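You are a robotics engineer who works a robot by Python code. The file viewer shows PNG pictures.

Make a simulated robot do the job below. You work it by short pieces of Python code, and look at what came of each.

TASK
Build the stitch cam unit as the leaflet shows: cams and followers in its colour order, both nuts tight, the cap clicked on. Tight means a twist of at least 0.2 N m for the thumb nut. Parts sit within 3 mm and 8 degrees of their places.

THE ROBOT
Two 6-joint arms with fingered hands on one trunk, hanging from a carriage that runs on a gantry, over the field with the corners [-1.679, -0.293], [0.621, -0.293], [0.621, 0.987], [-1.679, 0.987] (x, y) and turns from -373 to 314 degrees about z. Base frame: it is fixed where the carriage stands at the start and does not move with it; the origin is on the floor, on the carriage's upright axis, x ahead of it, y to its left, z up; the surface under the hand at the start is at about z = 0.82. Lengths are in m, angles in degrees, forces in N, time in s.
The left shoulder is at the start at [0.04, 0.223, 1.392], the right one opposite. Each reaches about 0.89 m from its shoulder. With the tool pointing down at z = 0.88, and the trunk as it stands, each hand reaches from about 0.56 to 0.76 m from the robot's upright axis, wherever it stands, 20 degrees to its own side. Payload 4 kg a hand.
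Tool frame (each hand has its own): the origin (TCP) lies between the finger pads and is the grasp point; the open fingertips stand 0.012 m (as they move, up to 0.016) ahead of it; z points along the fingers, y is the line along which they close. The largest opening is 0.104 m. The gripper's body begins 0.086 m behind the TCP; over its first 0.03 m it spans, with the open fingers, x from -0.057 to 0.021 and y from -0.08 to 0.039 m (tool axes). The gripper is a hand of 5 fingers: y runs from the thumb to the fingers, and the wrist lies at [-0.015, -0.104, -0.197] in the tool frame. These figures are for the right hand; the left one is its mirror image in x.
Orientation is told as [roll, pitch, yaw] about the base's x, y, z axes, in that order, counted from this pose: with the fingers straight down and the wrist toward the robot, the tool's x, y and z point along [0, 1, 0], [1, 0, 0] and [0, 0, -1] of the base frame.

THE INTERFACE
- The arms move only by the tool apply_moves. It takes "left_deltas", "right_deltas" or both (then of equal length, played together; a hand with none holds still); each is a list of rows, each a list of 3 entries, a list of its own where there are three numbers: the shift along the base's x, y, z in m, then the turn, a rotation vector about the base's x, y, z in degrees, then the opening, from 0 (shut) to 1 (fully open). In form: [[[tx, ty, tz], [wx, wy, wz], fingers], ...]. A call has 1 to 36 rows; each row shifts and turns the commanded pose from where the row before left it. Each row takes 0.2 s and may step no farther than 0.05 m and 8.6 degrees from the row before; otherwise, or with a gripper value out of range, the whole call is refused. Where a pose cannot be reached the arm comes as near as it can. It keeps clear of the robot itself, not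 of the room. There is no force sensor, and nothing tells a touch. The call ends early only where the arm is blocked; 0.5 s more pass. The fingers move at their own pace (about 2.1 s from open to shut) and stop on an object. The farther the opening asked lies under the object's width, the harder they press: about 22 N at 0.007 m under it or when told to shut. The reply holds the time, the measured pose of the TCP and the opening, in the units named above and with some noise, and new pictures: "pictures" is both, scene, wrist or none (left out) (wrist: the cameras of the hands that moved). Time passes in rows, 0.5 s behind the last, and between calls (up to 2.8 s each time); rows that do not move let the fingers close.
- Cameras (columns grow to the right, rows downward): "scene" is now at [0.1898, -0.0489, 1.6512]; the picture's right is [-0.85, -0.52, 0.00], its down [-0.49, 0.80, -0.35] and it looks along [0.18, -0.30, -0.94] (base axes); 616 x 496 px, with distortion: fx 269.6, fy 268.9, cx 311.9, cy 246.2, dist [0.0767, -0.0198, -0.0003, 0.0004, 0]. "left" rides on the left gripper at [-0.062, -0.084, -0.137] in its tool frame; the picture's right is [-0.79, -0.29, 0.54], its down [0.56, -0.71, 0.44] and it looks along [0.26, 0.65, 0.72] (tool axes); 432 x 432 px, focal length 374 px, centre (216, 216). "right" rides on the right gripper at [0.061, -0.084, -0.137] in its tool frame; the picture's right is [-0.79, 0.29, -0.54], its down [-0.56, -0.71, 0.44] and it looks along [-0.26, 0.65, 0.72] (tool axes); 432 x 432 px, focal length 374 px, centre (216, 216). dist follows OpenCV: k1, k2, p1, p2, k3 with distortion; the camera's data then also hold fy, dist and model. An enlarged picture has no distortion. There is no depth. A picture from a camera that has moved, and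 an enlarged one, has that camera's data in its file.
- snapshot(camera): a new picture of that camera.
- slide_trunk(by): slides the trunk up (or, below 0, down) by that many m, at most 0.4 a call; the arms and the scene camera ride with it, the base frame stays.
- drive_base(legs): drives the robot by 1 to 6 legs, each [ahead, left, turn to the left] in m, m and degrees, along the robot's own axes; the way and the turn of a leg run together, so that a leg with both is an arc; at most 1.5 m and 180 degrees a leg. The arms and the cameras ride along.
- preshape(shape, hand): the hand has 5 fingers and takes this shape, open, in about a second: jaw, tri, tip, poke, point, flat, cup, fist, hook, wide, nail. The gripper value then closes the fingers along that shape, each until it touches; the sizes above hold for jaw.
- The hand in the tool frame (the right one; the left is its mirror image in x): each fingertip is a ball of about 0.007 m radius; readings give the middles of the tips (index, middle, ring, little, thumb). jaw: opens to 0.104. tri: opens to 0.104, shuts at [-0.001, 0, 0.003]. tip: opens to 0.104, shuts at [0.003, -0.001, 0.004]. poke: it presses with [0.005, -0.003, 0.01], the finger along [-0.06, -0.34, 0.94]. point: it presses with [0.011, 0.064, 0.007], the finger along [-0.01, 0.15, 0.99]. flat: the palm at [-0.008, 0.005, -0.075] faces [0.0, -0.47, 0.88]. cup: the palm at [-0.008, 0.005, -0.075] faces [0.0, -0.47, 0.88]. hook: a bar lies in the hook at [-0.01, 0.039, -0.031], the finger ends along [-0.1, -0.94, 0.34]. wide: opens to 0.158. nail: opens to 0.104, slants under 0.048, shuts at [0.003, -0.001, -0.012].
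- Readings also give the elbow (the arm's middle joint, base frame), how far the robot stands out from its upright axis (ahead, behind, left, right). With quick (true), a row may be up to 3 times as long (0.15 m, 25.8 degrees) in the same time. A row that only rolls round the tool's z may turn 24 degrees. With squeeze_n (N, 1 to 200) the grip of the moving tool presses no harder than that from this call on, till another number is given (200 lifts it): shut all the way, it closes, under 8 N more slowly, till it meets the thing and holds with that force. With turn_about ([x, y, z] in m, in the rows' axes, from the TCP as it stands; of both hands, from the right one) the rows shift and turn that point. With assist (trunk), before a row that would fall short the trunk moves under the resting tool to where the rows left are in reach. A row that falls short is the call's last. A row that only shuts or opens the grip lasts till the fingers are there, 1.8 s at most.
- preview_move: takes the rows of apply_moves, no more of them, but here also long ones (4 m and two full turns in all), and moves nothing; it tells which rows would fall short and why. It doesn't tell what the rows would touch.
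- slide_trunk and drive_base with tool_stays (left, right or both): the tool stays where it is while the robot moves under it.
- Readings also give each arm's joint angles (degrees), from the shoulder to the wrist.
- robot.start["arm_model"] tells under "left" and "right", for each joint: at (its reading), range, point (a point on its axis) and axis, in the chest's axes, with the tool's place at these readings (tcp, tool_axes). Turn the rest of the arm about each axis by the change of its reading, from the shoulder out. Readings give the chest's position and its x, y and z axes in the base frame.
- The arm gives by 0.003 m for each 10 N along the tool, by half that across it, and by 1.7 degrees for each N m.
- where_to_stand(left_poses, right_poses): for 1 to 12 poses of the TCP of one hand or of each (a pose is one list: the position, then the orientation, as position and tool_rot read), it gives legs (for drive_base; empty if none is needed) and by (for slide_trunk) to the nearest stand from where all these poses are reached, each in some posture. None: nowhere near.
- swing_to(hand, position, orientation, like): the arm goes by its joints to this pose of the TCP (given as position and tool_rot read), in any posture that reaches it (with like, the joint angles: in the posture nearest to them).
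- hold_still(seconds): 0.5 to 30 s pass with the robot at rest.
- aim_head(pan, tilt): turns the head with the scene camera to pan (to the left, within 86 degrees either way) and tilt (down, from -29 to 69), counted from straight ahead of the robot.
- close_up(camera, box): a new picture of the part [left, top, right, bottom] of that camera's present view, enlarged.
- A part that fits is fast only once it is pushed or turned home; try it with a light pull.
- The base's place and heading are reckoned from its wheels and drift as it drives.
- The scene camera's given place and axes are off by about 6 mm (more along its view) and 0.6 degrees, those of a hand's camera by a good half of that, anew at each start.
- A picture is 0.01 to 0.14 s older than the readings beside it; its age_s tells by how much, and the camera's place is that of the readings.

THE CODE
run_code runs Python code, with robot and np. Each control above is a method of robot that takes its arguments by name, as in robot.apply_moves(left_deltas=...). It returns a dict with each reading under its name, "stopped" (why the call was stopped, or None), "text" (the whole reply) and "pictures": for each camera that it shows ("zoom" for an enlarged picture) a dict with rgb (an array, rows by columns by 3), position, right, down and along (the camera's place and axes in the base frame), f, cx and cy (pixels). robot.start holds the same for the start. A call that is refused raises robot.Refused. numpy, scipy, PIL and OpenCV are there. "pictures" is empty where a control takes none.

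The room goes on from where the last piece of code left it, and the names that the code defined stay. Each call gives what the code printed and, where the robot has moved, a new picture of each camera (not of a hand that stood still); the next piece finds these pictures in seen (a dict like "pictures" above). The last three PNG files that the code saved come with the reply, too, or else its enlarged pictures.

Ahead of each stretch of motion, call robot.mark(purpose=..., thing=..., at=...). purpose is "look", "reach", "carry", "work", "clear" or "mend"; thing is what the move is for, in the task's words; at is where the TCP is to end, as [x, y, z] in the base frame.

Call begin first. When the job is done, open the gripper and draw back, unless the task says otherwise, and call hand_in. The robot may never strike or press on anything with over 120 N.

Request:
begin()

```text
The code runs in /workdir/runs/start0.
clock: 0.0
left_position: [0.5923, 0.4255, 1.0743]
left_tool_rot: [0.0, 0.0, 0.0]
left_gripper_width: 0.1036
left_shape: jaw
left_fingertips: [[-0.0111, 0.0577, 0.0028], [0.0096, 0.0581, 0.0035], [0.0313, 0.0587, -0.0005], [0.055, 0.0547, -0.0182], [-0.0001, -0.0593, 0.0017]]
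left_joint angles: [27.3, 26.2, 0.0, 94.7, 25.9, -84.5, 2.1]
left_elbow: [0.2061, 0.3765, 1.1304]
right_position: [0.4546, -0.426, 1.0739]
right_tool_rot: [0.0, 0.0, 0.0]
right_gripper_width: 0.1037
right_shape: jaw
right_fingertips: [[0.0116, 0.0582, 0.0025], [-0.0104, 0.0591, 0.0037], [-0.0315, 0.0598, 0.0002], [-0.0553, 0.055, -0.0179], [0.0007, -0.059, 0.0019]]
right_joint angles: [-7.9, 58.6, 0.0, 124.9, 40.6, -68.4, 31.7]
right_elbow: [0.045, -0.5181, 1.2105]
trunk travel left (down, up): [-0.725, 0.075]
robot x, y, heading: [-0.0035, -0.0017, -0.1]
stands out: [0.668, 0.094, 0.487, 0.598]
chest position: [0.0008, 0.0004, 1.3929]
chest axes: [[1.0, 0.0, 0.0], [0.0, 1.0, 0.0], [0.0, 0.0, 1.0]]
head pan, tilt: [-58.6, 69.3]
at 0 s; pictures: scene, right, left
```

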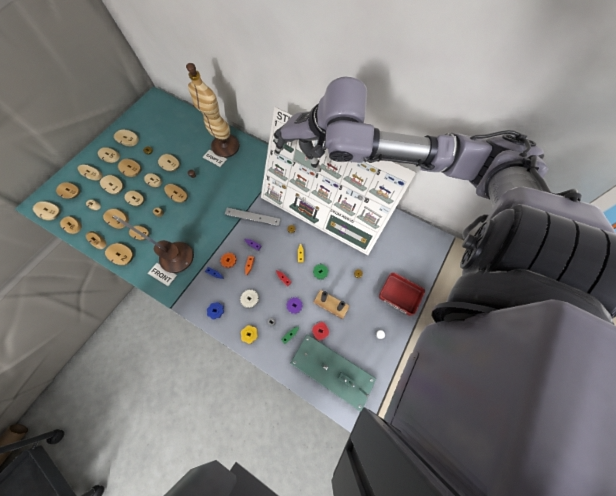

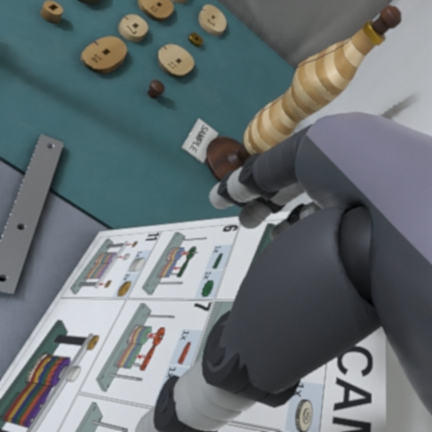

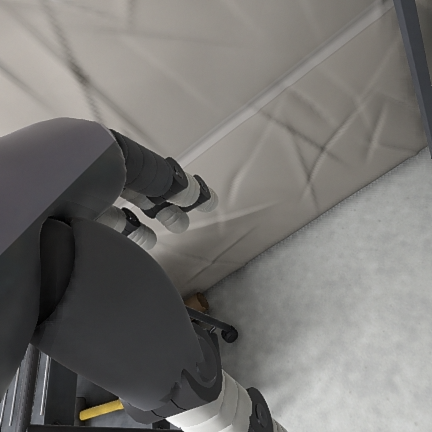

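```python
from PIL import Image
import os, json
print(robot.start.keys())
print(json.dumps(robot.start['arm_model']))
for k,v in robot.start['pictures'].items():
    print(k,{a:(b if a!='rgb' else b.shape) for a,b in v.items()})
r=robot.close_up(camera='scene',box=[250,95,425,260])
z=r['pictures']['zoom']; print({a:(b if a!='rgb' else b.shape) for a,b in z.items()})
Image.fromarray(z['rgb']).save('a.png')
r=robot.close_up(camera='scene',box=[190,190,440,420])
Image.fromarray(r['pictures']['zoom']['rgb']).save('b.png')
```

```text
dict_keys(['stopped', 'text', 'clock', 'left_position', 'left_tool_rot', 'left_gripper_width', 'left_shape', 'left_fingertips', 'left_joint angles', 'left_elbow', 'right_position', 'right_tool_rot', 'right_gripper_width', 'right_shape', 'right_fingertips', 'right_joint angles', 'right_elbow', 'trunk travel left (down, up)', 'robot x, y, heading', 'stands out', 'chest position', 'chest axes', 'head pan, tilt', 'pictures', 'arm_model'])
{"left": {"at": [27.27, 26.22, 0.0, 94.73, 25.92, -84.5, 2.14], "range": [[-66.0, 170.0], [-23.0, 147.0], [0.0, 0.0], [2.0, 144.0], [-164.0, 164.0], [-115.0, 115.0], [-172.0, 172.0]], "point": [[0.04, 0.1524, 0.0], [0.04, 0.223, 0.0], [0.0824, 0.2686, -0.0823], [0.2084, 0.375, -0.2605], [0.3072, 0.3848, -0.2318], [0.4879, 0.4397, -0.1207], [0.521, 0.4397, -0.1646]], "axis": [[0.0, -1.0, 0.0], [0.8889, 0.0, 0.4582], [0.0, 0.0, 0.0], [0.2024, -0.8971, -0.3927], [-0.852, 0.0364, -0.5223], [-0.029, -0.9993, -0.0224], [-0.602, -0.0004, 0.7985]], "slides": [false, false, false, false, false, false, false], "tcp": [0.5924, 0.4247, -0.3179], "tool_axes": [[-0.0008, 1.0, -0.0001], [1.0, 0.0008, 0.0003], [0.0003, -0.0001, -1.0]]}, "right": {"at": [-7.89, 58.61, 0.0, 124.92, 40.57, -68.45, 31.69], "range": [[-66.0, 170.0], [-23.0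, 147.0], [0.0, 0.0], [2.0, 144.0], [-164.0, 164.0], [-115.0, 115.0], [-172.0, 172.0]], "point": [[0.04, -0.1523, 0.0], [0.04, -0.223, 0.0], [0.0326, -0.3111, -0.0533], [0.0454, -0.5167, -0.1817], [0.1451, -0.4896, -0.1788], [0.3505, -0.4402, -0.1206], [0.3836, -0.4402, -0.1646]], "axis": [[0.0, -1.0, 0.0], [-0.9905, 0.0, 0.1373], [0.0, 0.0, 0.0], [0.1172, -0.5209, 0.8455], [0.8531, 0.4886, 0.1828], [0.4196, -0.8509, 0.3161], [0.6017, 0.0, -0.7987]], "slides": [false, false, false, false, false, false, false], "tcp": [0.4549, -0.4252, -0.3179], "tool_axes": [[-0.0001, 1.0, 0.0], [1.0, 0.0001, -0.0002], [-0.0002, 0.0, -1.0]]}}
scene {'position': array([ 0.1898, -0.0489,  1.6512]), 'right': array([-0.854 , -0.5203,  0.    ]), 'down': array([-0.4866,  0.7987, -0.354 ]), 'along': array([ 0.1842, -0.3023, -0.9352]), 'f': 269.6, 'cx': 311.9, 'cy': 246.2, 'fy': 268.9, 'dist': array([ 0.0767, -0.0198, -0.0003,  0.0004,  0.    ]), 'model': 'radial', 'age_s': 0.1, 'rgb': (496, 616, 3)}
right {'position': array([ 0.3697, -0.365 ,  1.2111]), 'right': array([ 0.2894, -0.7884,  0.5429]), 'down': array([-0.7062, -0.5587, -0.435 ]), 'along': array([ 0.6462, -0.2575, -0.7184]), 'f': 374.4, 'cx': 216.0, 'cy': 216.0, 'age_s': 0.087, 'rgb': (432, 432, 3)}
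left {'position': array([0.5077, 0.3633, 1.2099]), 'right': array([-0.2874, -0.7892, -0.5428]), 'down': array([-0.7048,  0.558 , -0.4381]), 'along': array([ 0.6486,  0.2567, -0.7166]), 'f': 374.4, 'cx': 216.0, 'cy': 216.0, 'age_s': 0.099, 'rgb': (432, 432, 3)}
{'position': array([ 0.1898, -0.0489,  1.6512]), 'right': array([-0.854 , -0.5203,  0.    ]), 'down': array([-0.4866,  0.7987, -0.354 ]), 'along': array([ 0.1842, -0.3023, -0.9352]), 'f': 832.6, 'cx': 230.8, 'cy': 457.7, 'age_s': 0.1, 'rgb': (500, 616, 3)}
at 0 s; pictures: a.png, b.png
```

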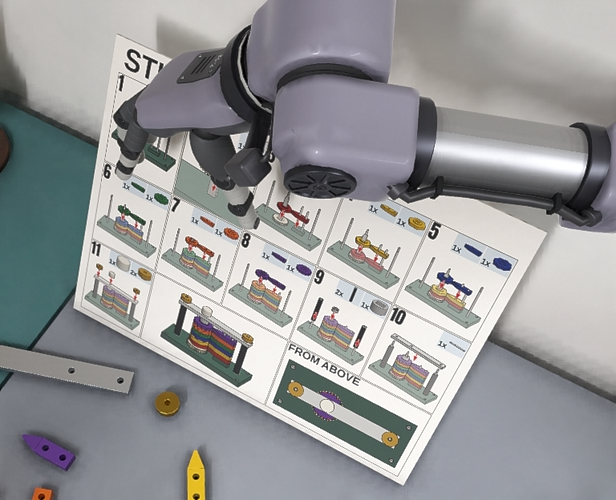

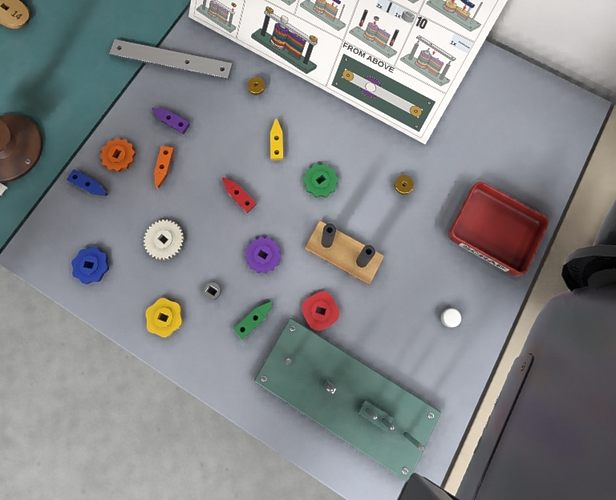

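```python
import cv2
def zoom(box,cam='scene',name=None):
    z=robot.close_up(camera=cam,box=list(box))['pictures']['zoom']
    if name: Image.fromarray(z['rgb']).save(name)
    return z
z1=zoom([265,145,345,225],name='a.png')
z2=zoom([325,155,415,245],name='b.png')
z3=zoom([255,175,340,245],name='c.png')
```

```text
at 0 s; pictures: a.png, b.png, c.png
```

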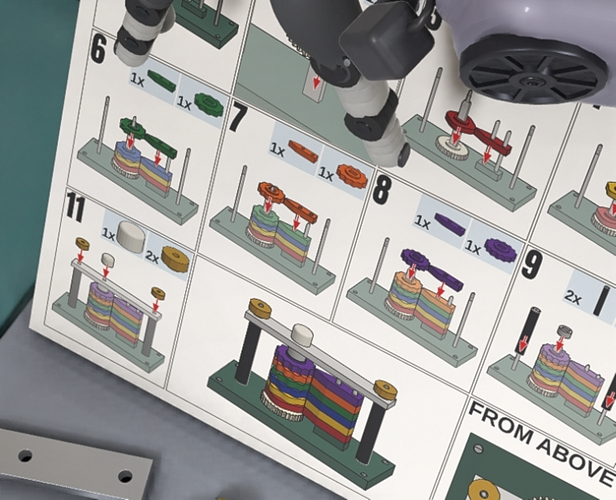

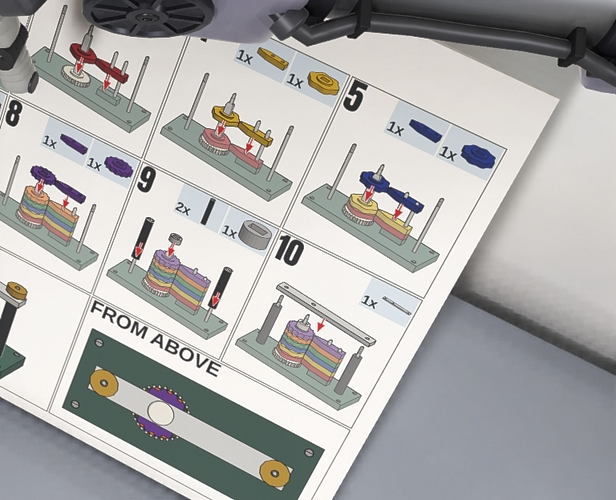

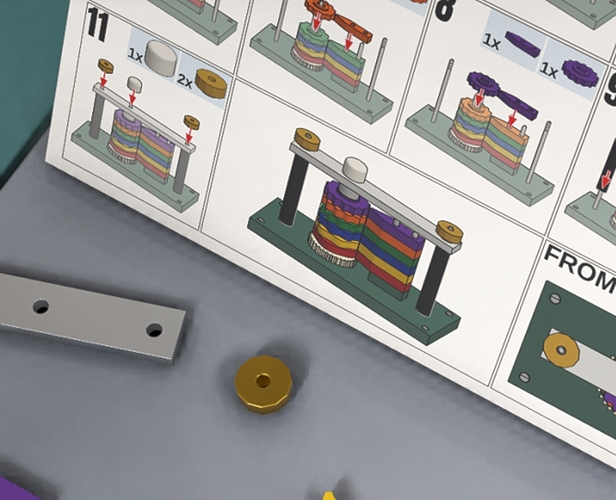

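```python
z1=zoom([285,325,385,415],name='a.png')
z2=zoom([275,255,375,345],name='b.png')
z3=zoom([198,255,298,350],name='c.png')
```

```text
at 0 s; pictures: a.png, b.png, c.png
```

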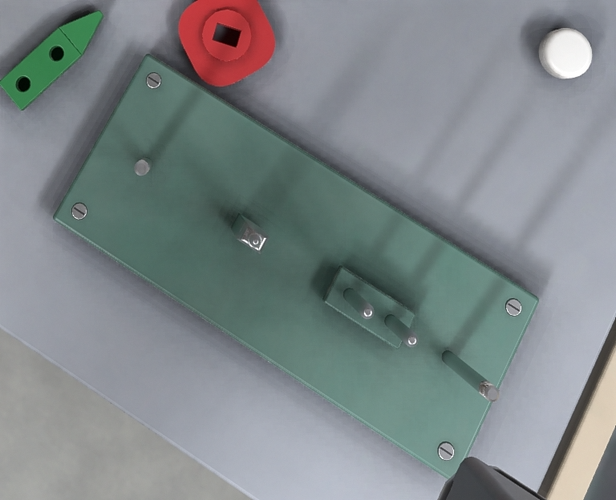

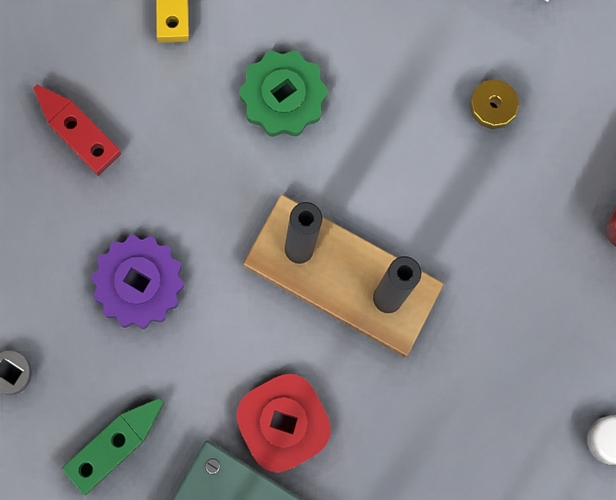

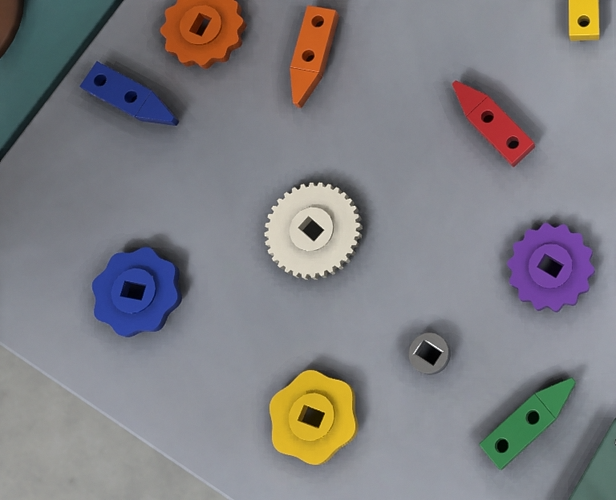

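```python
z1=zoom([198,195,308,290],name='a.png')
z2=zoom([335,255,435,350],name='b.png')
z3=zoom([0,200,432,432],cam='right',name='c.png')
```

```text
at 0 s; pictures: a.png, b.png, c.png
```

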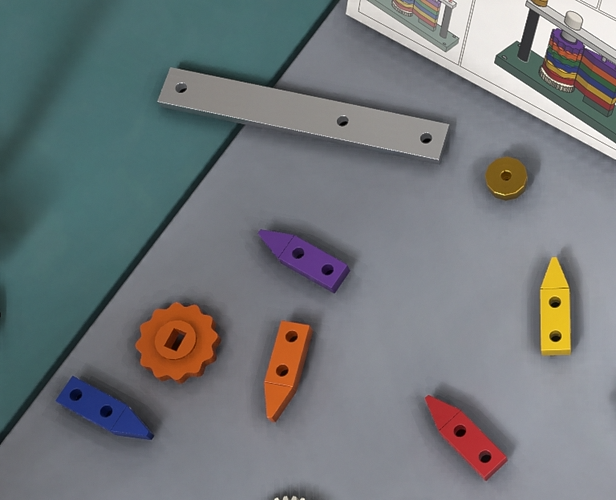

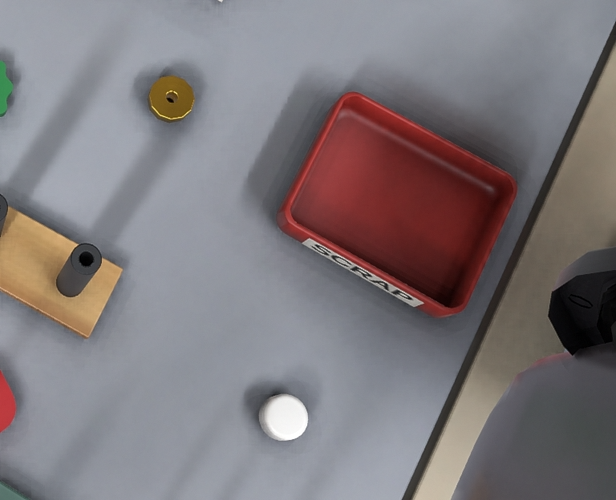

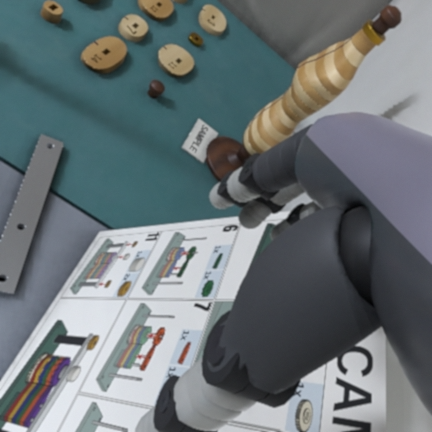

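```python
def ray(p,u,v):
    if 'dist' in p and p['dist'] is not None:
        K=np.array([[p['f'],0,p['cx']],[0,p.get('fy',p['f']),p['cy']],[0,0,1.]])
        x,y=cv2.undistortPoints(np.array([[[u,v]]],float),K,np.array(p['dist'],float))[0,0]
    else:
        x=(u-p['cx'])/p['f']; y=(v-p['cy'])/p.get('fy',p['f'])
    d=np.array(p['along'])+x*np.array(p['right'])+y*np.array(p['down'])
    return np.array(p['position']),d/np.linalg.norm(d)
def onz(p,u,v,z):
    o,d=ray(p,u,v); return o+d*(z-o[2])/d[2]
def proj(p,X):
    X=np.atleast_2d(np.array(X,float))-p['position']
    c=np.stack([X@p['right'],X@p['down'],X@p['along']],1)
    x=c[:,0]/c[:,2]; y=c[:,1]/c[:,2]
    if 'dist' in p and p['dist'] is not None:
        k1,k2,p1,p2,k3=p['dist']; r2=x*x+y*y; g=1+k1*r2+k2*r2**2+k3*r2**3
        x,y=x*g+2*p1*x*y+p2*(r2+2*x*x), y*g+p1*(r2+2*y*y)+2*p2*x*y
    return np.stack([p['f']*x+p['cx'],p.get('fy',p['f'])*y+p['cy']],1).squeeze()
np.set_printoptions(precision=4,suppress=True,linewidth=160)
S=robot.start['pictures']['scene']
pts=dict(gear=(249,298),red=(320,330),yellow=(249,335),blue=(215,311),green=(321,271),orange=(228,260),purple=(294,305),collar=(271,321),
 fred=(283,277),fyel=(301,253),fblue=(214,273),fgreen=(290,334),forange=(249,264),fpurple=(253,244),nut1=(291,229),nut2=(358,273),cap=(380,334),bar0=(226,211),bar1=(279,221),
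 b0=(308,336),b1=(291,363),b2=(375,377),b3=(361,409),sleeveboard=(332,304),scrap=(402,293),leaf0=(261,197),leaf1=(368,255),tab0=(171,309),tab1=(350,432),tab2=(456,237),tab3=(17,208),tab4=(153,87))
for k,(u,v) in pts.items(): print(k,onz(S,u,v,0.82))
```

```text
gear [ 0.4293 -0.0728  0.82  ]
red [ 0.1963 -0.1051  0.82  ]
yellow [0.3657 0.0133 0.82  ]
blue [0.4927 0.0101 0.82  ]
green [ 0.2847 -0.2604  0.82  ]
orange [ 0.5589 -0.1368  0.82  ]
purple [ 0.3004 -0.126   0.82  ]
collar [ 0.3334 -0.0515  0.82  ]
fred [ 0.3772 -0.1812  0.82  ]
fyel [ 0.3715 -0.2787  0.82  ]
fblue [ 0.5696 -0.08    0.82  ]
fgreen [ 0.2653 -0.0502  0.82  ]
forange [ 0.4938 -0.1605  0.82  ]
fpurple [ 0.5233 -0.2232  0.82  ]
nut1 [ 0.4462 -0.334   0.82  ]
nut2 [ 0.1815 -0.3158  0.82  ]
cap [ 0.0426 -0.1871  0.82  ]
bar0 [ 0.6732 -0.2747  0.82  ]
bar1 [ 0.4973 -0.3379  0.82  ]
b0 [ 0.2176 -0.0727  0.82  ]
b1 [0.2212 0.0122 0.82  ]
b2 [ 0.0062 -0.0795  0.82  ]
b3 [0.005  0.0069 0.82  ]
sleeveboard [ 0.2034 -0.1886  0.82  ]
scrap [ 0.0379 -0.3299  0.82  ]
leaf0 [ 0.6033 -0.3829  0.82  ]
leaf1 [ 0.1821 -0.3861  0.82  ]
tab0 [0.6069 0.071  0.82  ]
tab1 [0.0063 0.0658 0.82  ]
tab2 [-0.0325 -0.5905  0.82  ]
tab3 [1.2492 0.0713 0.82  ]
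tab4 [ 1.2595 -0.5717  0.82  ]
at 0 s; pictures: none, as the robot has not moved
```

```python
import pickle
def tiles(x0,y0,x1,y1,cam='scene',w=102,h=82,ov=8,n=1):
    out=[]
    ys=np.arange(y0,y1-ov,h-ov); xs=np.arange(x0,x1-ov,w-ov)
    for y in ys:
        for x in xs:
            out.append(zavg([int(x),int(y),int(x+w),int(y+h)],cam,n))
    return out
def zavg(box,cam='scene',n=1):
    zs=[zoom(box,cam) for i in range(n)]
    z=dict(zs[0]); z['rgb']=np.mean([q['rgb'].astype(np.float32) for q in zs],0).round().astype(np.uint8)
    for k in ('position','right','down','along'): z[k]=np.mean([q[k] for q in zs],0)
    return z
import time
t=time.time()
T0=tiles(190,185,440,420,n=2)
print(len(T0),time.time()-t)
for z in T0[:3]: print({a:(b if a!='rgb' else b.shape) for a,b in z.items()})
def ortho(TT,x0,x1,y0,y1,z,res=0.0005):
    # picture: right = -x, down = +y (as seen from the table's front)
    xs=np.arange(x1,x0,-res); ys=np.arange(y0,y1,res)
    X,Y=np.meshgrid(xs,ys); P=np.stack([X.ravel(),Y.ravel(),np.full(X.size,z)],1)
    out=np.zeros(X.shape+(3,),np.uint8); best=np.zeros(X.shape)
    for p in TT:
        uv=proj(p,P).astype(np.float32); u=uv[:,0].reshape(X.shape); v=uv[:,1].reshape(X.shape)
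        H,W=p['rgb'].shape[:2]
        m=np.minimum(np.minimum(u,W-1-u),np.minimum(v,H-1-v))
        im=cv2.remap(p['rgb'],u-0.5,v-0.5,cv2.INTER_CUBIC)
        s=m>best; out[s]=im[s]; best[s]=m[s]
    return out
Image.fromarray(ortho(T0,-0.03,0.70,-0.42,0.08,0.82,0.0006)).save('a.png')
pickle.dump(T0,open('T0.pkl','wb'))
```

```text
12 18.04188823699951
{'position': array([ 0.1898, -0.0489,  1.6512]), 'right': array([-0.854 , -0.5203,  0.    ]), 'down': array([-0.4866,  0.7987, -0.354 ]), 'along': array([ 0.1842, -0.3023, -0.9352]), 'f': 1647.9, 'cx': 735.7, 'cy': 373.0, 'age_s': 0.1, 'rgb': (500, 616, 3)}
{'position': array([ 0.1898, -0.0489,  1.6512]), 'right': array([-0.854 , -0.5203,  0.    ]), 'down': array([-0.4866,  0.7987, -0.354 ]), 'along': array([ 0.1842, -0.3023, -0.9352]), 'f': 1636.4, 'cx': 169.0, 'cy': 372.1, 'age_s': 0.1, 'rgb': (500, 616, 3)}
{'position': array([ 0.1898, -0.0489,  1.6512]), 'right': array([-0.854 , -0.5203,  0.    ]), 'down': array([-0.4866,  0.7987, -0.354 ]), 'along': array([ 0.1842, -0.3023, -0.9352]), 'f': 1654.1, 'cx': -395.3, 'cy': 373.0, 'age_s': 0.1, 'rgb': (500, 616, 3)}
at 0 s; pictures: a.png
```

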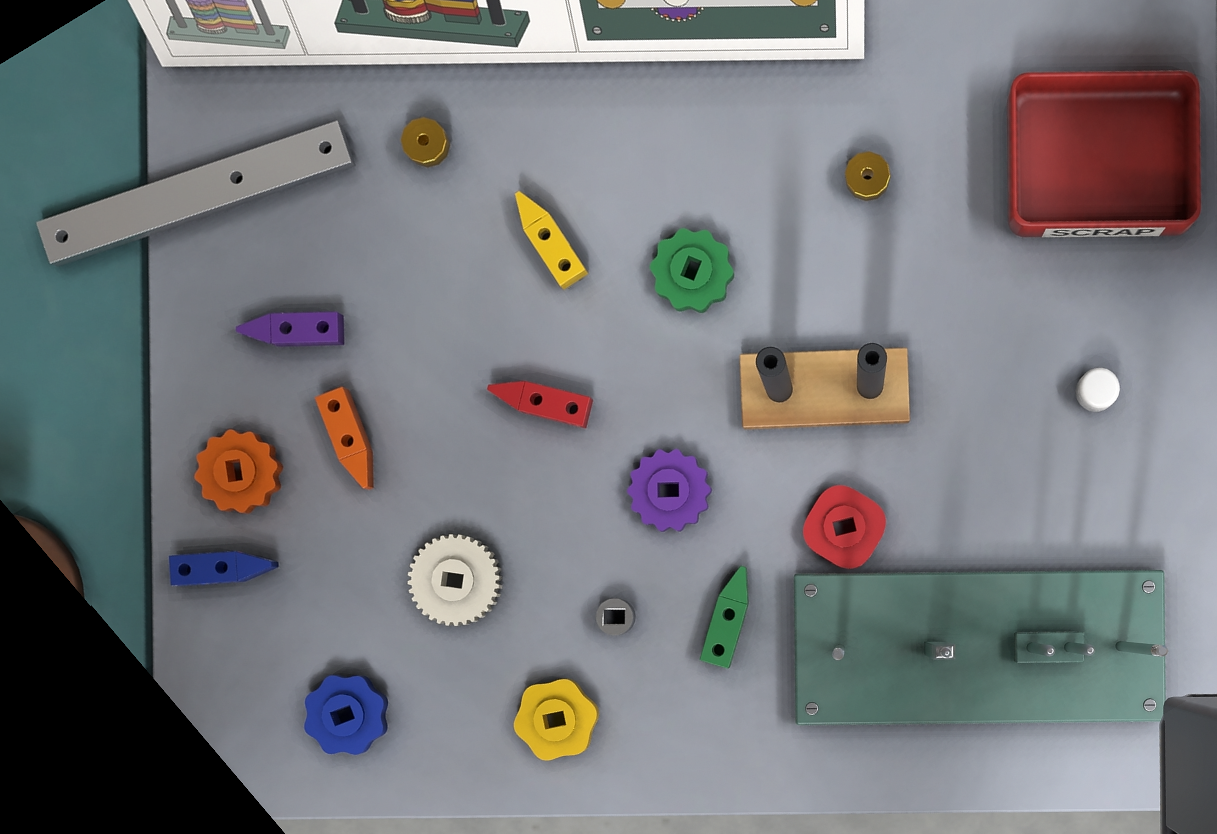

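```python
Image.fromarray(ortho(T0,-0.01,0.17,-0.06,0.0,0.83,0.00015)).save('a.png')
Image.fromarray(ortho(T0,0.16,0.36,-0.16,-0.02,0.83,0.00018)).save('b.png')
from scipy.spatial.transform import Rotation as Rot
from scipy.optimize import least_squares
AM=robot.start['arm_model']
R0=np.array([[0,1,0],[1,0,0],[0,0,-1.]]).T
def rpy2R(rpy): return Rot.from_euler('xyz',rpy,degrees=True).as_matrix()@R0
def R2rpy(R): return Rot.from_matrix(R@R0.T).as_euler('xyz',degrees=True)
def rotm(a,th):
    K=np.array([[0,-a[2],a[1]],[a[2],0,-a[0]],[-a[1],a[0],0]]); return np.eye(3)+np.sin(th)*K+(1-np.cos(th))*K@K
MOD={}
for h in AM:
    m=AM[h]; ax=np.array(m['axis']); n=np.linalg.norm(ax,axis=1,keepdims=True); n[n==0]=1
    U,_,V=np.linalg.svd(np.array(m['tool_axes']).T)
    MOD[h]=dict(at=np.array(m['at']),pt=np.array(m['point']),ax=ax/n,tcp=np.array(m['tcp']),R=U@V,rng=np.array(m['range']))
IDX=[0,1,3,4,5,6]
def fk(h,q,full=False):
    m=MOD[h]; R=np.eye(3); t=np.zeros(3); P=[];A=[]
    for i in range(7):
        P.append(R@m['pt'][i]+t); A.append(R@m['ax'][i])
        if i==2: continue
        Ri=rotm(m['ax'][i],np.radians(q[i]-m['at'][i])); ti=m['pt'][i]-Ri@m['pt'][i]
        t=R@ti+t; R=R@Ri
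    p=R@m['tcp']+t; Rt=R@m['R']
    return (p,Rt,np.array(P),np.array(A)) if full else (p,Rt)
def ik(h,p,R,q0,it=60):
    m=MOD[h]; q=np.array(q0,float)
    for k in range(it):
        pp,RR,P,A=fk(h,q,True)
        e=np.r_[p-pp,0.2*Rot.from_matrix(R@RR.T).as_rotvec()]
        if np.linalg.norm(e)<1e-5: break
        J=np.array([np.r_[np.cross(A[i],pp-P[i]),0.2*A[i]] for i in IDX]).T
        dq=J.T@np.linalg.solve(J@J.T+1e-5*np.eye(6),e)
        s=np.abs(dq).max()
        if s>0.4: dq*=0.4/s
        q[IDX]+=np.degrees(dq); q=np.clip(q,m['rng'][:,0],m['rng'][:,1])
    return q,np.linalg.norm(e)
def margin(h,q):
    m=MOD[h]; return np.minimum(q-m['rng'][:,0],m['rng'][:,1]-q)[IDX].min()
# yaw range about a point, chest frame
for dz in (-0.55,-0.45,-0.35,-0.25):
  for x,y in ((0.35,0.2),(0.45,0.0),(0.45,0.2),(0.55,0.0),(0.55,0.2),(0.55,0.4),(0.65,0.2),(0.45,-0.15)):
    p=np.array([x,y,dz]); q,e=ik('left',p,rpy2R([0,0,0]),MOD['left']['at'])
    res=[]
    if e>1e-3: print(dz,x,y,'no'); continue
    for sg in (-1,1):
        qq=q.copy(); yaw=0
        while abs(yaw)<270:
            q2,e=ik('left',p,rpy2R([0,0,yaw+sg*5]),qq,20)
            if e>1e-3 or np.abs(q2-qq).max()>30: break
            qq=q2; yaw+=sg*5
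        res.append((yaw,qq.round(0).tolist()))
    print(dz,x,y,q.round(0).tolist(),res)
```

```text
-0.55 0.35 0.2 [-22.0, -16.0, 0.0, 113.0, -10.0, -53.0, -8.0] [(-115, [4.0, 3.0, 0.0, 97.0, 39.0, -113.0, -104.0]), (20, [-22.0, -22.0, 0.0, 108.0, -31.0, -49.0, 18.0])]
-0.55 0.45 0.0 no
-0.55 0.45 0.2 [-6.0, -12.0, 0.0, 99.0, -11.0, -56.0, -2.0] [(-135, [27.0, -2.0, 0.0, 62.0, 27.0, -115.0, -128.0]), (160, [31.0, -13.0, 0.0, 47.0, -19.0, -115.0, 168.0])]
-0.55 0.55 0.0 no
-0.55 0.55 0.2 [11.0, -9.0, 0.0, 79.0, -11.0, -54.0, 2.0] [(-105, [46.0, 2.0, 0.0, 31.0, 37.0, -89.0, -111.0]), (110, [44.0, -16.0, 0.0, 18.0, -41.0, -88.0, 134.0])]
-0.55 0.55 0.4 [13.0, 17.0, 0.0, 75.0, 19.0, -52.0, -5.0] [(-70, [45.0, 22.0, 0.0, 27.0, 54.0, -78.0, -100.0]), (115, [44.0, 2.0, 0.0, 21.0, -32.0, -83.0, 123.0])]
-0.55 0.65 0.2 [31.0, -7.0, 0.0, 50.0, -10.0, -44.0, 7.0] [(-50, [47.0, 1.0, 0.0, 28.0, 36.0, -55.0, -66.0]), (55, [45.0, -12.0, 0.0, 16.0, -53.0, -55.0, 92.0])]
-0.55 0.45 -0.15 no
-0.45 0.35 0.2 no
-0.45 0.45 0.0 no
-0.45 0.45 0.2 [-3.0, -17.0, 0.0, 115.0, -13.0, -74.0, -7.0] [(-100, [18.0, 5.0, 0.0, 97.0, 46.0, -115.0, -81.0]), (15, [-3.0, -22.0, 0.0, 112.0, -27.0, -70.0, 7.0])]
-0.45 0.55 0.0 no
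-0.45 0.55 0.2 [13.0, -12.0, 0.0, 96.0, -11.0, -71.0, -1.0] [(-130, [48.0, -1.0, 0.0, 45.0, 30.0, -115.0, -122.0]), (155, [57.0, -13.0, 0.0, 18.0, -15.0, -112.0, 167.0])]
-0.45 0.55 0.4 [12.0, 21.0, 0.0, 93.0, 21.0, -68.0, 1.0] [(-100, [52.0, 22.0, 0.0, 33.0, 46.0, -104.0, -115.0]), (150, [57.0, 5.0, 0.0, 18.0, -18.0, -105.0, 145.0])]
-0.45 0.65 0.2 [30.0, -9.0, 0.0, 71.0, -9.0, -63.0, 3.0] [(-80, [59.0, 3.0, 0.0, 25.0, 39.0, -81.0, -88.0]), (85, [54.0, -15.0, 0.0, 17.0, -46.0, -82.0, 108.0])]
-0.45 0.45 -0.15 no
-0.35 0.35 0.2 no
-0.35 0.45 0.0 no
-0.35 0.45 0.2 [6.0, -21.0, 0.0, 125.0, -18.0, -92.0, -12.0] [(-75, [16.0, 9.0, 0.0, 118.0, 50.0, -114.0, -47.0]), (0, [6.0, -21.0, 0.0, 125.0, -18.0, -92.0, -12.0])]
-0.35 0.55 0.0 no
-0.35 0.55 0.2 [20.0, -14.0, 0.0, 106.0, -14.0, -88.0, -4.0] [(-85, [35.0, 5.0, 0.0, 89.0, 46.0, -114.0, -65.0]), (35, [21.0, -23.0, 0.0, 97.0, -42.0, -85.0, 28.0])]
-0.35 0.55 0.4 [17.0, 26.0, 0.0, 104.0, 24.0, -83.0, 6.0] [(-90, [43.0, 28.0, 0.0, 66.0, 61.0, -114.0, -86.0]), (110, [39.0, 3.0, 0.0, 68.0, -36.0, -114.0, 95.0])]
-0.35 0.65 0.2 [34.0, -10.0, 0.0, 82.0, -10.0, -79.0, 1.0] [(-95, [64.0, 3.0, 0.0, 34.0, 39.0, -100.0, -91.0]), (105, [66.0, -16.0, 0.0, 14.0, -38.0, -100.0, 120.0])]
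-0.35 0.45 -0.15 no
-0.25 0.35 0.2 no
-0.25 0.45 0.0 no
-0.25 0.45 0.2 no
-0.25 0.55 0.0 no
-0.25 0.55 0.2 [30.0, -16.0, 0.0, 111.0, -16.0, -104.0, -6.0] [(-55, [36.0, 4.0, 0.0, 108.0, 37.0, -115.0, -32.0]), (25, [30.0, -23.0, 0.0, 105.0, -38.0, -99.0, 12.0])]
-0.25 0.55 0.4 [26.0, 30.0, 0.0, 111.0, 29.0, -97.0, 10.0] [(-75, [43.0, 34.0, 0.0, 83.0, 71.0, -114.0, -59.0]), (80, [39.0, 4.0, 0.0, 89.0, -36.0, -114.0, 59.0])]
-0.25 0.65 0.2 [42.0, -11.0, 0.0, 88.0, -11.0, -93.0, 0.0] [(-105, [73.0, 2.0, 0.0, 33.0, 39.0, -113.0, -94.0]), (115, [76.0, -16.0, 0.0, 13.0, -33.0, -112.0, 124.0])]
-0.25 0.45 -0.15 no
at 0 s; pictures: a.png, b.png
```

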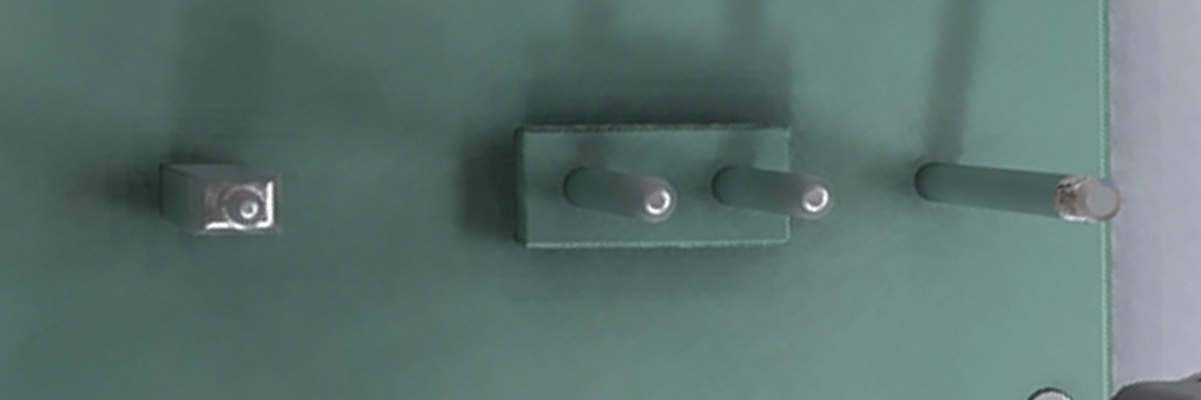

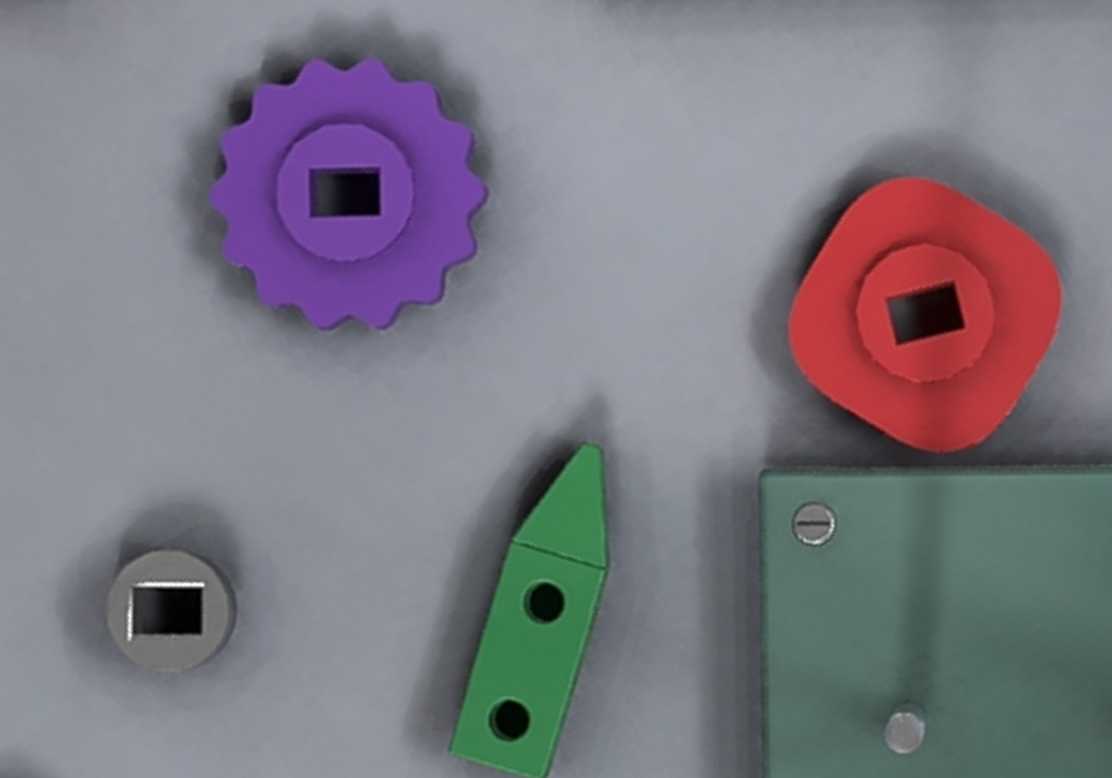

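```python
def brot(a,th):
    K=np.array([[0,-a[2],a[1]],[a[2],0,-a[0]],[-a[1],a[0],0]])
    return np.eye(3)+np.sin(th)[:,None,None]*K+(1-np.cos(th))[:,None,None]*(K@K)
def bfk(h,q):
    m=MOD[h]; N=len(q); R=np.tile(np.eye(3),(N,1,1)); t=np.zeros((N,3)); P=[];A=[]
    for i in IDX:
        P.append(R@m['pt'][i]+t); A.append(R@m['ax'][i])
        Ri=brot(m['ax'][i],np.radians(q[:,i]-m['at'][i])); ti=m['pt'][i]-Ri@m['pt'][i]
        t=np.einsum('nij,nj->ni',R,ti)+t; R=R@Ri
    return R@m['tcp']+t,R@m['R'],np.stack(P,1),np.stack(A,1)
def bik(h,p,R,q0,it=12,clip=False):
    m=MOD[h]; q=q0.copy()
    for k in range(it+1):
        pp,RR,P,A=bfk(h,q)
        e=np.c_[p-pp,0.2*Rot.from_matrix(R@RR.transpose(0,2,1)).as_rotvec()]
        if k==it: break
        J=np.concatenate([np.cross(A,pp[:,None]-P),0.2*A],2).transpose(0,2,1)
        dq=np.einsum('nji,nj->ni',J,np.linalg.solve(J@J.transpose(0,2,1)+1e-4*np.eye(6),e[...,None])[...,0])
        s=np.abs(dq).max(1,keepdims=True); dq*=np.minimum(1,0.4/np.maximum(s,1e-9))
        q[:,IDX]+=np.degrees(dq)
        q[:,3]=np.clip(q[:,3],12,170); q[:,5]=np.clip(q[:,5],-160,-3)
    return q,np.linalg.norm(e,axis=1)
gx=np.arange(0.10,0.901,0.04); gy=np.arange(-0.1,0.951,0.04); gz=np.arange(-0.70,-0.099,0.06); gyaw=np.arange(-180,181,10)
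G=np.stack(np.meshgrid(gx,gy,gz,indexing='ij'),-1).reshape(-1,3)
t=time.time()
N=len(G); MG=np.zeros((N,len(gyaw)))
q00,e=bik('left',G,np.tile(rpy2R([0,0,0]),(N,1,1)),np.tile(np.array([10,15,0,90,15,-65,0.]),(N,1)),25)
rng=MOD['left']['rng']
def mg(q,e):
    mm=np.minimum(q-rng[:,0],rng[:,1]-q); mm[:,3]=np.minimum(mm[:,3],q[:,3]-18)
    mm=mm[:,IDX].min(1); return np.where(e<1e-3,mm,np.minimum(mm,-5)-e*300)
MG[:,18]=mg(q00,e)
for sg in (-1,1):
    q=q00.copy()
    for k in range(1,19):
        q,e=bik('left',G,np.tile(rpy2R([0,0,sg*k*10]),(N,1,1)),q,5)
        MG[:,18+sg*k]=mg(q,e)
MG=MG.reshape(len(gx),len(gy),len(gz),len(gyaw)); print(time.time()-t)
for iz in (1,2,3,4,5):
    print('dz',gz[iz]); print('     '+' '.join('%9.2f'%y for y in gy[2::2]))
    for ix in range(2,len(gx),2):
        s='%.2f '%gx[ix]
        for iy in range(2,len(gy),2):
            ok=gyaw[MG[ix,iy,iz]>0]
            s+=' %4d:%4d'%(ok.min(),ok.max()) if len(ok) else '     -    '
        print(s)
```

```text
15.784392833709717
dz -0.6399999999999999
         -0.02      0.06      0.14      0.22      0.30      0.38      0.46      0.54      0.62      0.70      0.78      0.86      0.94
0.18      -     -120: -70 -170: -10 -170: 170 -170: 170 -170: 170 -160: 170 -150: 180  -50: 180    0: 160     -         -         -    
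0.26      -     -140: -60 -170: -10 -170: 160 -170: 170 -160: 170 -160: 170 -140: 180  -40: 170   10: 130     -         -         -    
0.34      -     -170: -40 -180: 150 -170: 160 -170: 170 -160: 170 -150: 180  -60: 160  -20: 130     -         -         -         -    
0.42  -130: -80 -140: -30 -160: 140 -170: 150 -140: 160 -110: 150  -70: 140  -30: 120    0:  90     -         -         -         -    
0.50   -80: -50  -90:  10 -100:  80  -90:  90  -80: 100  -60: 100  -30:  90    0:  70     -         -         -         -         -    
0.58      -      -50:  10  -50:  40  -50:  50  -40:  50  -20:  50     -         -         -         -         -         -         -    
0.66      -         -         -         -         -         -         -         -         -         -         -         -         -    
0.74      -         -         -         -         -         -         -         -         -         -         -         -         -    
0.82      -         -         -         -         -         -         -         -         -         -         -         -         -    
0.90      -         -         -         -         -         -         -         -         -         -         -         -         -    
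dz -0.5799999999999998
         -0.02      0.06      0.14      0.22      0.30      0.38      0.46      0.54      0.62      0.70      0.78      0.86      0.94
0.18      -         -     -120: -30 -130: 160 -140: 150 -150: 150 -170: 150 -160: 170 -140: -20  -30:  20   20: 140     -         -    
0.26      -     -100: -90 -120: -20 -120: 150 -130: 140 -140: 140 -140: 150 -150: 180  -80: 180  -20: 160   20: 120     -         -    
0.34      -     -150: -60 -130: -20 -120: 150 -130: 140 -130: 150 -140: 160 -140: 180  -50: 160  -10: 130   40:  80     -         -    
0.42      -     -180: -50 -180: 150 -140: 160 -150: 170 -160: 170 -110: 180  -60: 150  -20: 120   10:  10     -         -         -    
0.50  -110: -70 -120: -30 -130: 110 -120: 130 -110: 130  -90: 130  -60: 120  -30: 110    0:  80     -         -         -         -    
0.58   -70: -40  -80:  10  -80:  70  -70:  80  -60:  80  -50:  80  -20:  80     -         -         -         -         -         -    
0.66      -         -      -30:  10  -30:  30  -10:  30     -         -         -         -         -         -         -         -    
0.74      -         -         -         -         -         -         -         -         -         -         -         -         -    
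0.82      -         -         -         -         -         -         -         -         -         -         -         -         -    
0.90      -         -         -         -         -         -         -         -         -         -         -         -         -    
dz -0.5199999999999998
         -0.02      0.06      0.14      0.22      0.30      0.38      0.46      0.54      0.62      0.70      0.78      0.86      0.94
0.18      -         -     -100: -40 -120:   0 -130: 130 -150: 130     -       60: 160     -         -        0:  30   40: 120     -    
0.26      -         -     -100: -40 -110:  10 -120: 130 -130: 120 -140: 120   20: 140   30: 170  -40:  10    0: 140     -         -    
0.34      -     -110: -90 -100: -30 -110: 130 -110: 130 -120: 120 -120: 130 -120: 140  -80: 180  -30: 150     -         -         -    
0.42      -     -120: -60 -110: -20 -110: 130 -110: 130 -120: 130 -120: 140  -90: 180  -50: 150  -10: 120     -         -         -    
0.50  -130: -90 -150: -40 -170: 150 -170: 160 -170: 170 -120: 160  -80: 140  -50: 130  -20: 110   20:  80     -         -         -    
0.58   -90: -60 -100: -20 -100:  90 -100: 100  -80: 110  -70: 110  -40: 100  -20:  90   20:  60     -         -         -         -    
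0.66   -40: -30  -50:  30  -50:  50  -50:  60  -40:  60  -30:  60    0:  50     -         -         -         -         -         -    
0.74      -         -         -         -         -         -         -         -         -         -         -         -         -    
0.82      -         -         -         -         -         -         -         -         -         -         -         -         -    
0.90      -         -         -         -         -         -         -         -         -         -         -         -         -    
dz -0.45999999999999974
         -0.02      0.06      0.14      0.22      0.30      0.38      0.46      0.54      0.62      0.70      0.78      0.86      0.94
0.18      -         -      -90: -80 -110: -80  -20: 130     -         -      120: 140     -      150: 160  -20: -10     -         -    
0.26      -         -      -90: -50 -110:   0 -120: 120    0: 110     -       70:  70  100: 120     -      -10:  20     -         -    
0.34      -         -      -90: -40 -100:  10 -110: 110 -120: 110  -20: 110   30:  40   50:  70  -40: 170    0: 130     -         -    
0.42      -     -100: -80  -90: -30 -100: 120 -100: 110 -110: 110 -110: 120 -110: 130  -60: 160  -20: 130     -         -         -    
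0.50      -     -120: -50 -110: -10 -100: 120 -100: 120 -110: 130 -110: 170  -70: 150  -30: 120    0: 100     -         -         -    
0.58  -100: -70 -110: -30 -120: 110 -110: 120 -100: 130  -80: 120  -60: 120  -30: 100    0:  80     -         -         -         -    
0.66   -60: -40  -70:   0  -70:  60  -70:  70  -60:  80  -40:  80  -20:  70     -         -         -         -         -         -    
0.74      -         -         -      -10:  10    0:  10     -         -         -         -         -         -         -         -    
0.82      -         -         -         -         -         -         -         -         -         -         -         -         -    
0.90      -         -         -         -         -         -         -         -         -         -         -         -         -    
dz -0.3999999999999997
         -0.02      0.06      0.14      0.22      0.30      0.38      0.46      0.54      0.62      0.70      0.78      0.86      0.94
0.18      -         -         -         -     -130:-130 -180: 100  100: 100     -         -         -      160: 180   10: 130  100: 100
0.26      -         -         -     -100: -90 -130: 110 -150:  90   70:  90  110: 110     -      150: 170  -30: 140   90: 130     -    
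0.34      -         -      -70: -50  -90:   0 -110: 100 -120:  90   40:  90   70: 100 -100: 120  -60: 130  -10:  20  100: 110     -    
0.42      -         -      -70: -40  -90:  10 -100: 100 -100: 100 -100: 100 -100: 110  -80: 130  -40: 150    0: 120     -         -    
0.50      -      -90: -60  -90: -20  -90: 110  -90: 110  -90: 110  -90: 120  -80: 160  -50: 140  -10: 110   70:  70     -         -    
0.58  -120: -80 -130: -40 -130: 120 -110: 130 -120: 140 -100: 140  -70: 130  -50: 120  -20: 100   20:  70     -         -         -    
0.66   -70: -50  -80: -10  -80:  80  -80:  90  -70:  90  -60:  90  -40:  80  -10:  70     -         -         -         -         -    
0.74      -      -30:  10  -30:  30  -30:  40  -20:  40  -10:  40     -         -         -         -         -         -         -    
0.82      -         -         -         -         -         -         -         -         -         -         -         -         -    
0.90      -         -         -         -         -         -         -         -         -         -         -         -         -
at 0 s; pictures: none, as the robot has not moved
```

```python
cur=np.array(robot.start['left_position'])
def pv(pts):
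    rows=[];p=cur.copy();y=0
    for (x,yy,z,yaw) in pts:
        d=np.array([x,yy,z])-p; rows.append([d.tolist(),[0,0,yaw-y],1.0]); p=np.array([x,yy,z]); y=yaw
    r=robot.preview_move(left_deltas=rows); return r
for P in ([(0.45,0.35,0.8,0),(0.3,0.35,0.76,0),(0.3,0.35,0.76,80),(0.3,0.35,0.76,150)],
          [(0.45,0.35,0.8,0),(0.3,0.35,0.76,0),(0.3,0.35,0.76,-80),(0.3,0.35,0.76,-150)],
          [(0.45,0.35,0.8,0),(0.2,0.45,0.76,0),(0.1,0.5,0.76,0),(0.0,0.5,0.76,0)],
          [(0.5,0.3,0.85,0),(0.5,0.2,0.85,0),(0.45,0.2,0.85,0),(0.4,0.2,0.85,0)],
          [(0.5,0.3,0.85,0),(0.45,0.3,0.85,0),(0.4,0.3,0.85,0),(0.35,0.3,0.85,0),(0.35,0.3,0.85,90)]):
    r=pv(P); print(P); print(r['text']); print()
print(r.keys())
```

```text
[(0.45, 0.35, 0.8, 0), (0.3, 0.35, 0.76, 0), (0.3, 0.35, 0.76, 80), (0.3, 0.35, 0.76, 150)]
every row is in reach
left fingertips at the last pose, as now bent (base frame): [[0.255, 0.388, 0.757], [0.244, 0.37, 0.756], [0.234, 0.352, 0.76], [0.225, 0.329, 0.778], [0.351, 0.32, 0.758]]

[(0.45, 0.35, 0.8, 0), (0.3, 0.35, 0.76, 0), (0.3, 0.35, 0.76, -80), (0.3, 0.35, 0.76, -150)]
every row is in reach
left fingertips at the last pose, as now bent (base frame): [[0.244, 0.33, 0.757], [0.254, 0.311, 0.756], [0.265, 0.293, 0.76], [0.28, 0.274, 0.778], [0.351, 0.379, 0.758]]

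[(0.45, 0.35, 0.8, 0), (0.2, 0.45, 0.76, 0), (0.1, 0.5, 0.76, 0), (0.0, 0.5, 0.76, 0)]
left hand would fall short: row 3, 4 (row 3: the arm can't take that pose from this posture; short by 0.031 m and 0.0 degrees; another posture of the arm reaches the last pose; with assist the robot looks for a place from which the rows are in reach)
left fingertips at the last pose, as now bent (base frame): [[0.058, 0.488, 0.757], [0.059, 0.509, 0.756], [0.059, 0.53, 0.76], [0.055, 0.554, 0.778], [-0.059, 0.499, 0.758]]

[(0.5, 0.3, 0.85, 0), (0.5, 0.2, 0.85, 0), (0.45, 0.2, 0.85, 0), (0.4, 0.2, 0.85, 0)]
left hand would fall short: row 3, 4 (row 3: the arm would meet the robot's body; short by 0.038 m and 0.0 degrees; the last pose is in reach with the trunk moved by -0.2 m; with assist the robot looks for a place from which the rows are in reach)
left fingertips at the last pose, as now bent (base frame): [[0.458, 0.188, 0.847], [0.459, 0.209, 0.846], [0.459, 0.23, 0.85], [0.455, 0.254, 0.868], [0.341, 0.199, 0.848]]

[(0.5, 0.3, 0.85, 0), (0.45, 0.3, 0.85, 0), (0.4, 0.3, 0.85, 0), (0.35, 0.3, 0.85, 0), (0.35, 0.3, 0.85, 90)]
left hand would fall short: row 5 (row 5: the arm would meet the robot's body; short by 0.0 m and 29.0 degrees; another posture of the arm reaches the last pose; with assist the robot looks for a place from which the rows are in reach)
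left fingertips at the last pose, as now bent (base frame): [[0.361, 0.357, 0.847], [0.34, 0.358, 0.846], [0.319, 0.358, 0.85], [0.295, 0.354, 0.868], [0.35, 0.24, 0.848]]

dict_keys(['stopped', 'text', 'left hand would fall short', 'left fingertips at the last pose, as now bent (base frame)', 'pictures'])
at 0 s; pictures: scene
```

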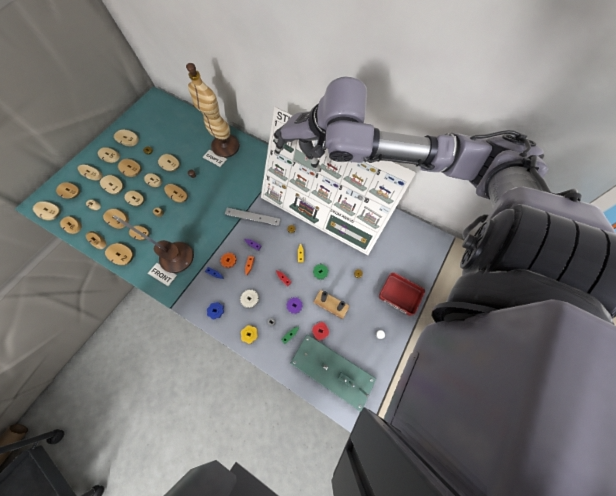

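```python
CH=np.array(robot.start['chest position'])
import re
def qof(x,y,z,yaw,h='left'):
    q=np.array([10,15,0,90,15,-65,0.])
    for yy in np.linspace(0,yaw,7):
        q,e=ik(h,np.array([x,y,z])-CH,rpy2R([0,0,yy]),q)
    return q,e
for (x,z) in ((0.25,0.76),(0.35,0.76),(0.45,0.76),(0.35,0.85),(0.45,0.85),(0.55,0.85),(0.45,0.95),(0.55,0.95),(0.62,0.9)):
    r=pv([(x,0.4,z,0),(x,0.0,z,0)]); t=r['text'].split('\n')[0]
    m=re.search(r'short by ([0-9.]+) m',t); y=float(m.group(1))
    print(x,z,y,qof(x,y,z,0)[0].round(0),t[30:100])
```

```text
0.25 0.76 0.222 [-35.  -9.   0. 104.  -5. -32.  -4.] w 2 (row 2: the arm would meet the robot's body; short by 0.222 m and 
0.35 0.76 0.206 [-20. -11.   0.  95. -10. -38.  -2.] w 2 (row 2: the arm would meet the robot's body; short by 0.206 m and 
0.45 0.76 0.187 [ -4. -11.   0.  80. -13. -40.   3.] w 2 (row 2: the arm would meet the robot's body; short by 0.187 m and 
0.35 0.85 0.227 [-22. -10.   0. 115.  -6. -55.  -5.] w 2 (row 2: the arm would meet the robot's body; short by 0.227 m and 
0.45 0.85 0.208 [ -6. -11.   0. 100. -10. -58.  -2.] w 2 (row 2: the arm would meet the robot's body; short by 0.208 m and 
0.55 0.85 0.189 [ 11. -11.   0.  80. -12. -55.   2.] w 2 (row 2: the arm would meet the robot's body; short by 0.189 m and 
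0.45 0.95 0.225 [ -3. -11.   0. 117.  -9. -77.  -5.] w 2 (row 2: the arm would meet the robot's body; short by 0.225 m and 
0.55 0.95 0.206 [ 13. -11.   0.  97. -11. -73.  -1.] w 2 (row 2: the arm would meet the robot's body; short by 0.206 m and 
0.62 0.9 0.161 [ 24. -13.   0.  71. -15. -58.   5.] w 2 (row 2: the arm would meet the robot's body; short by 0.161 m and
at 0 s; pictures: scene
```

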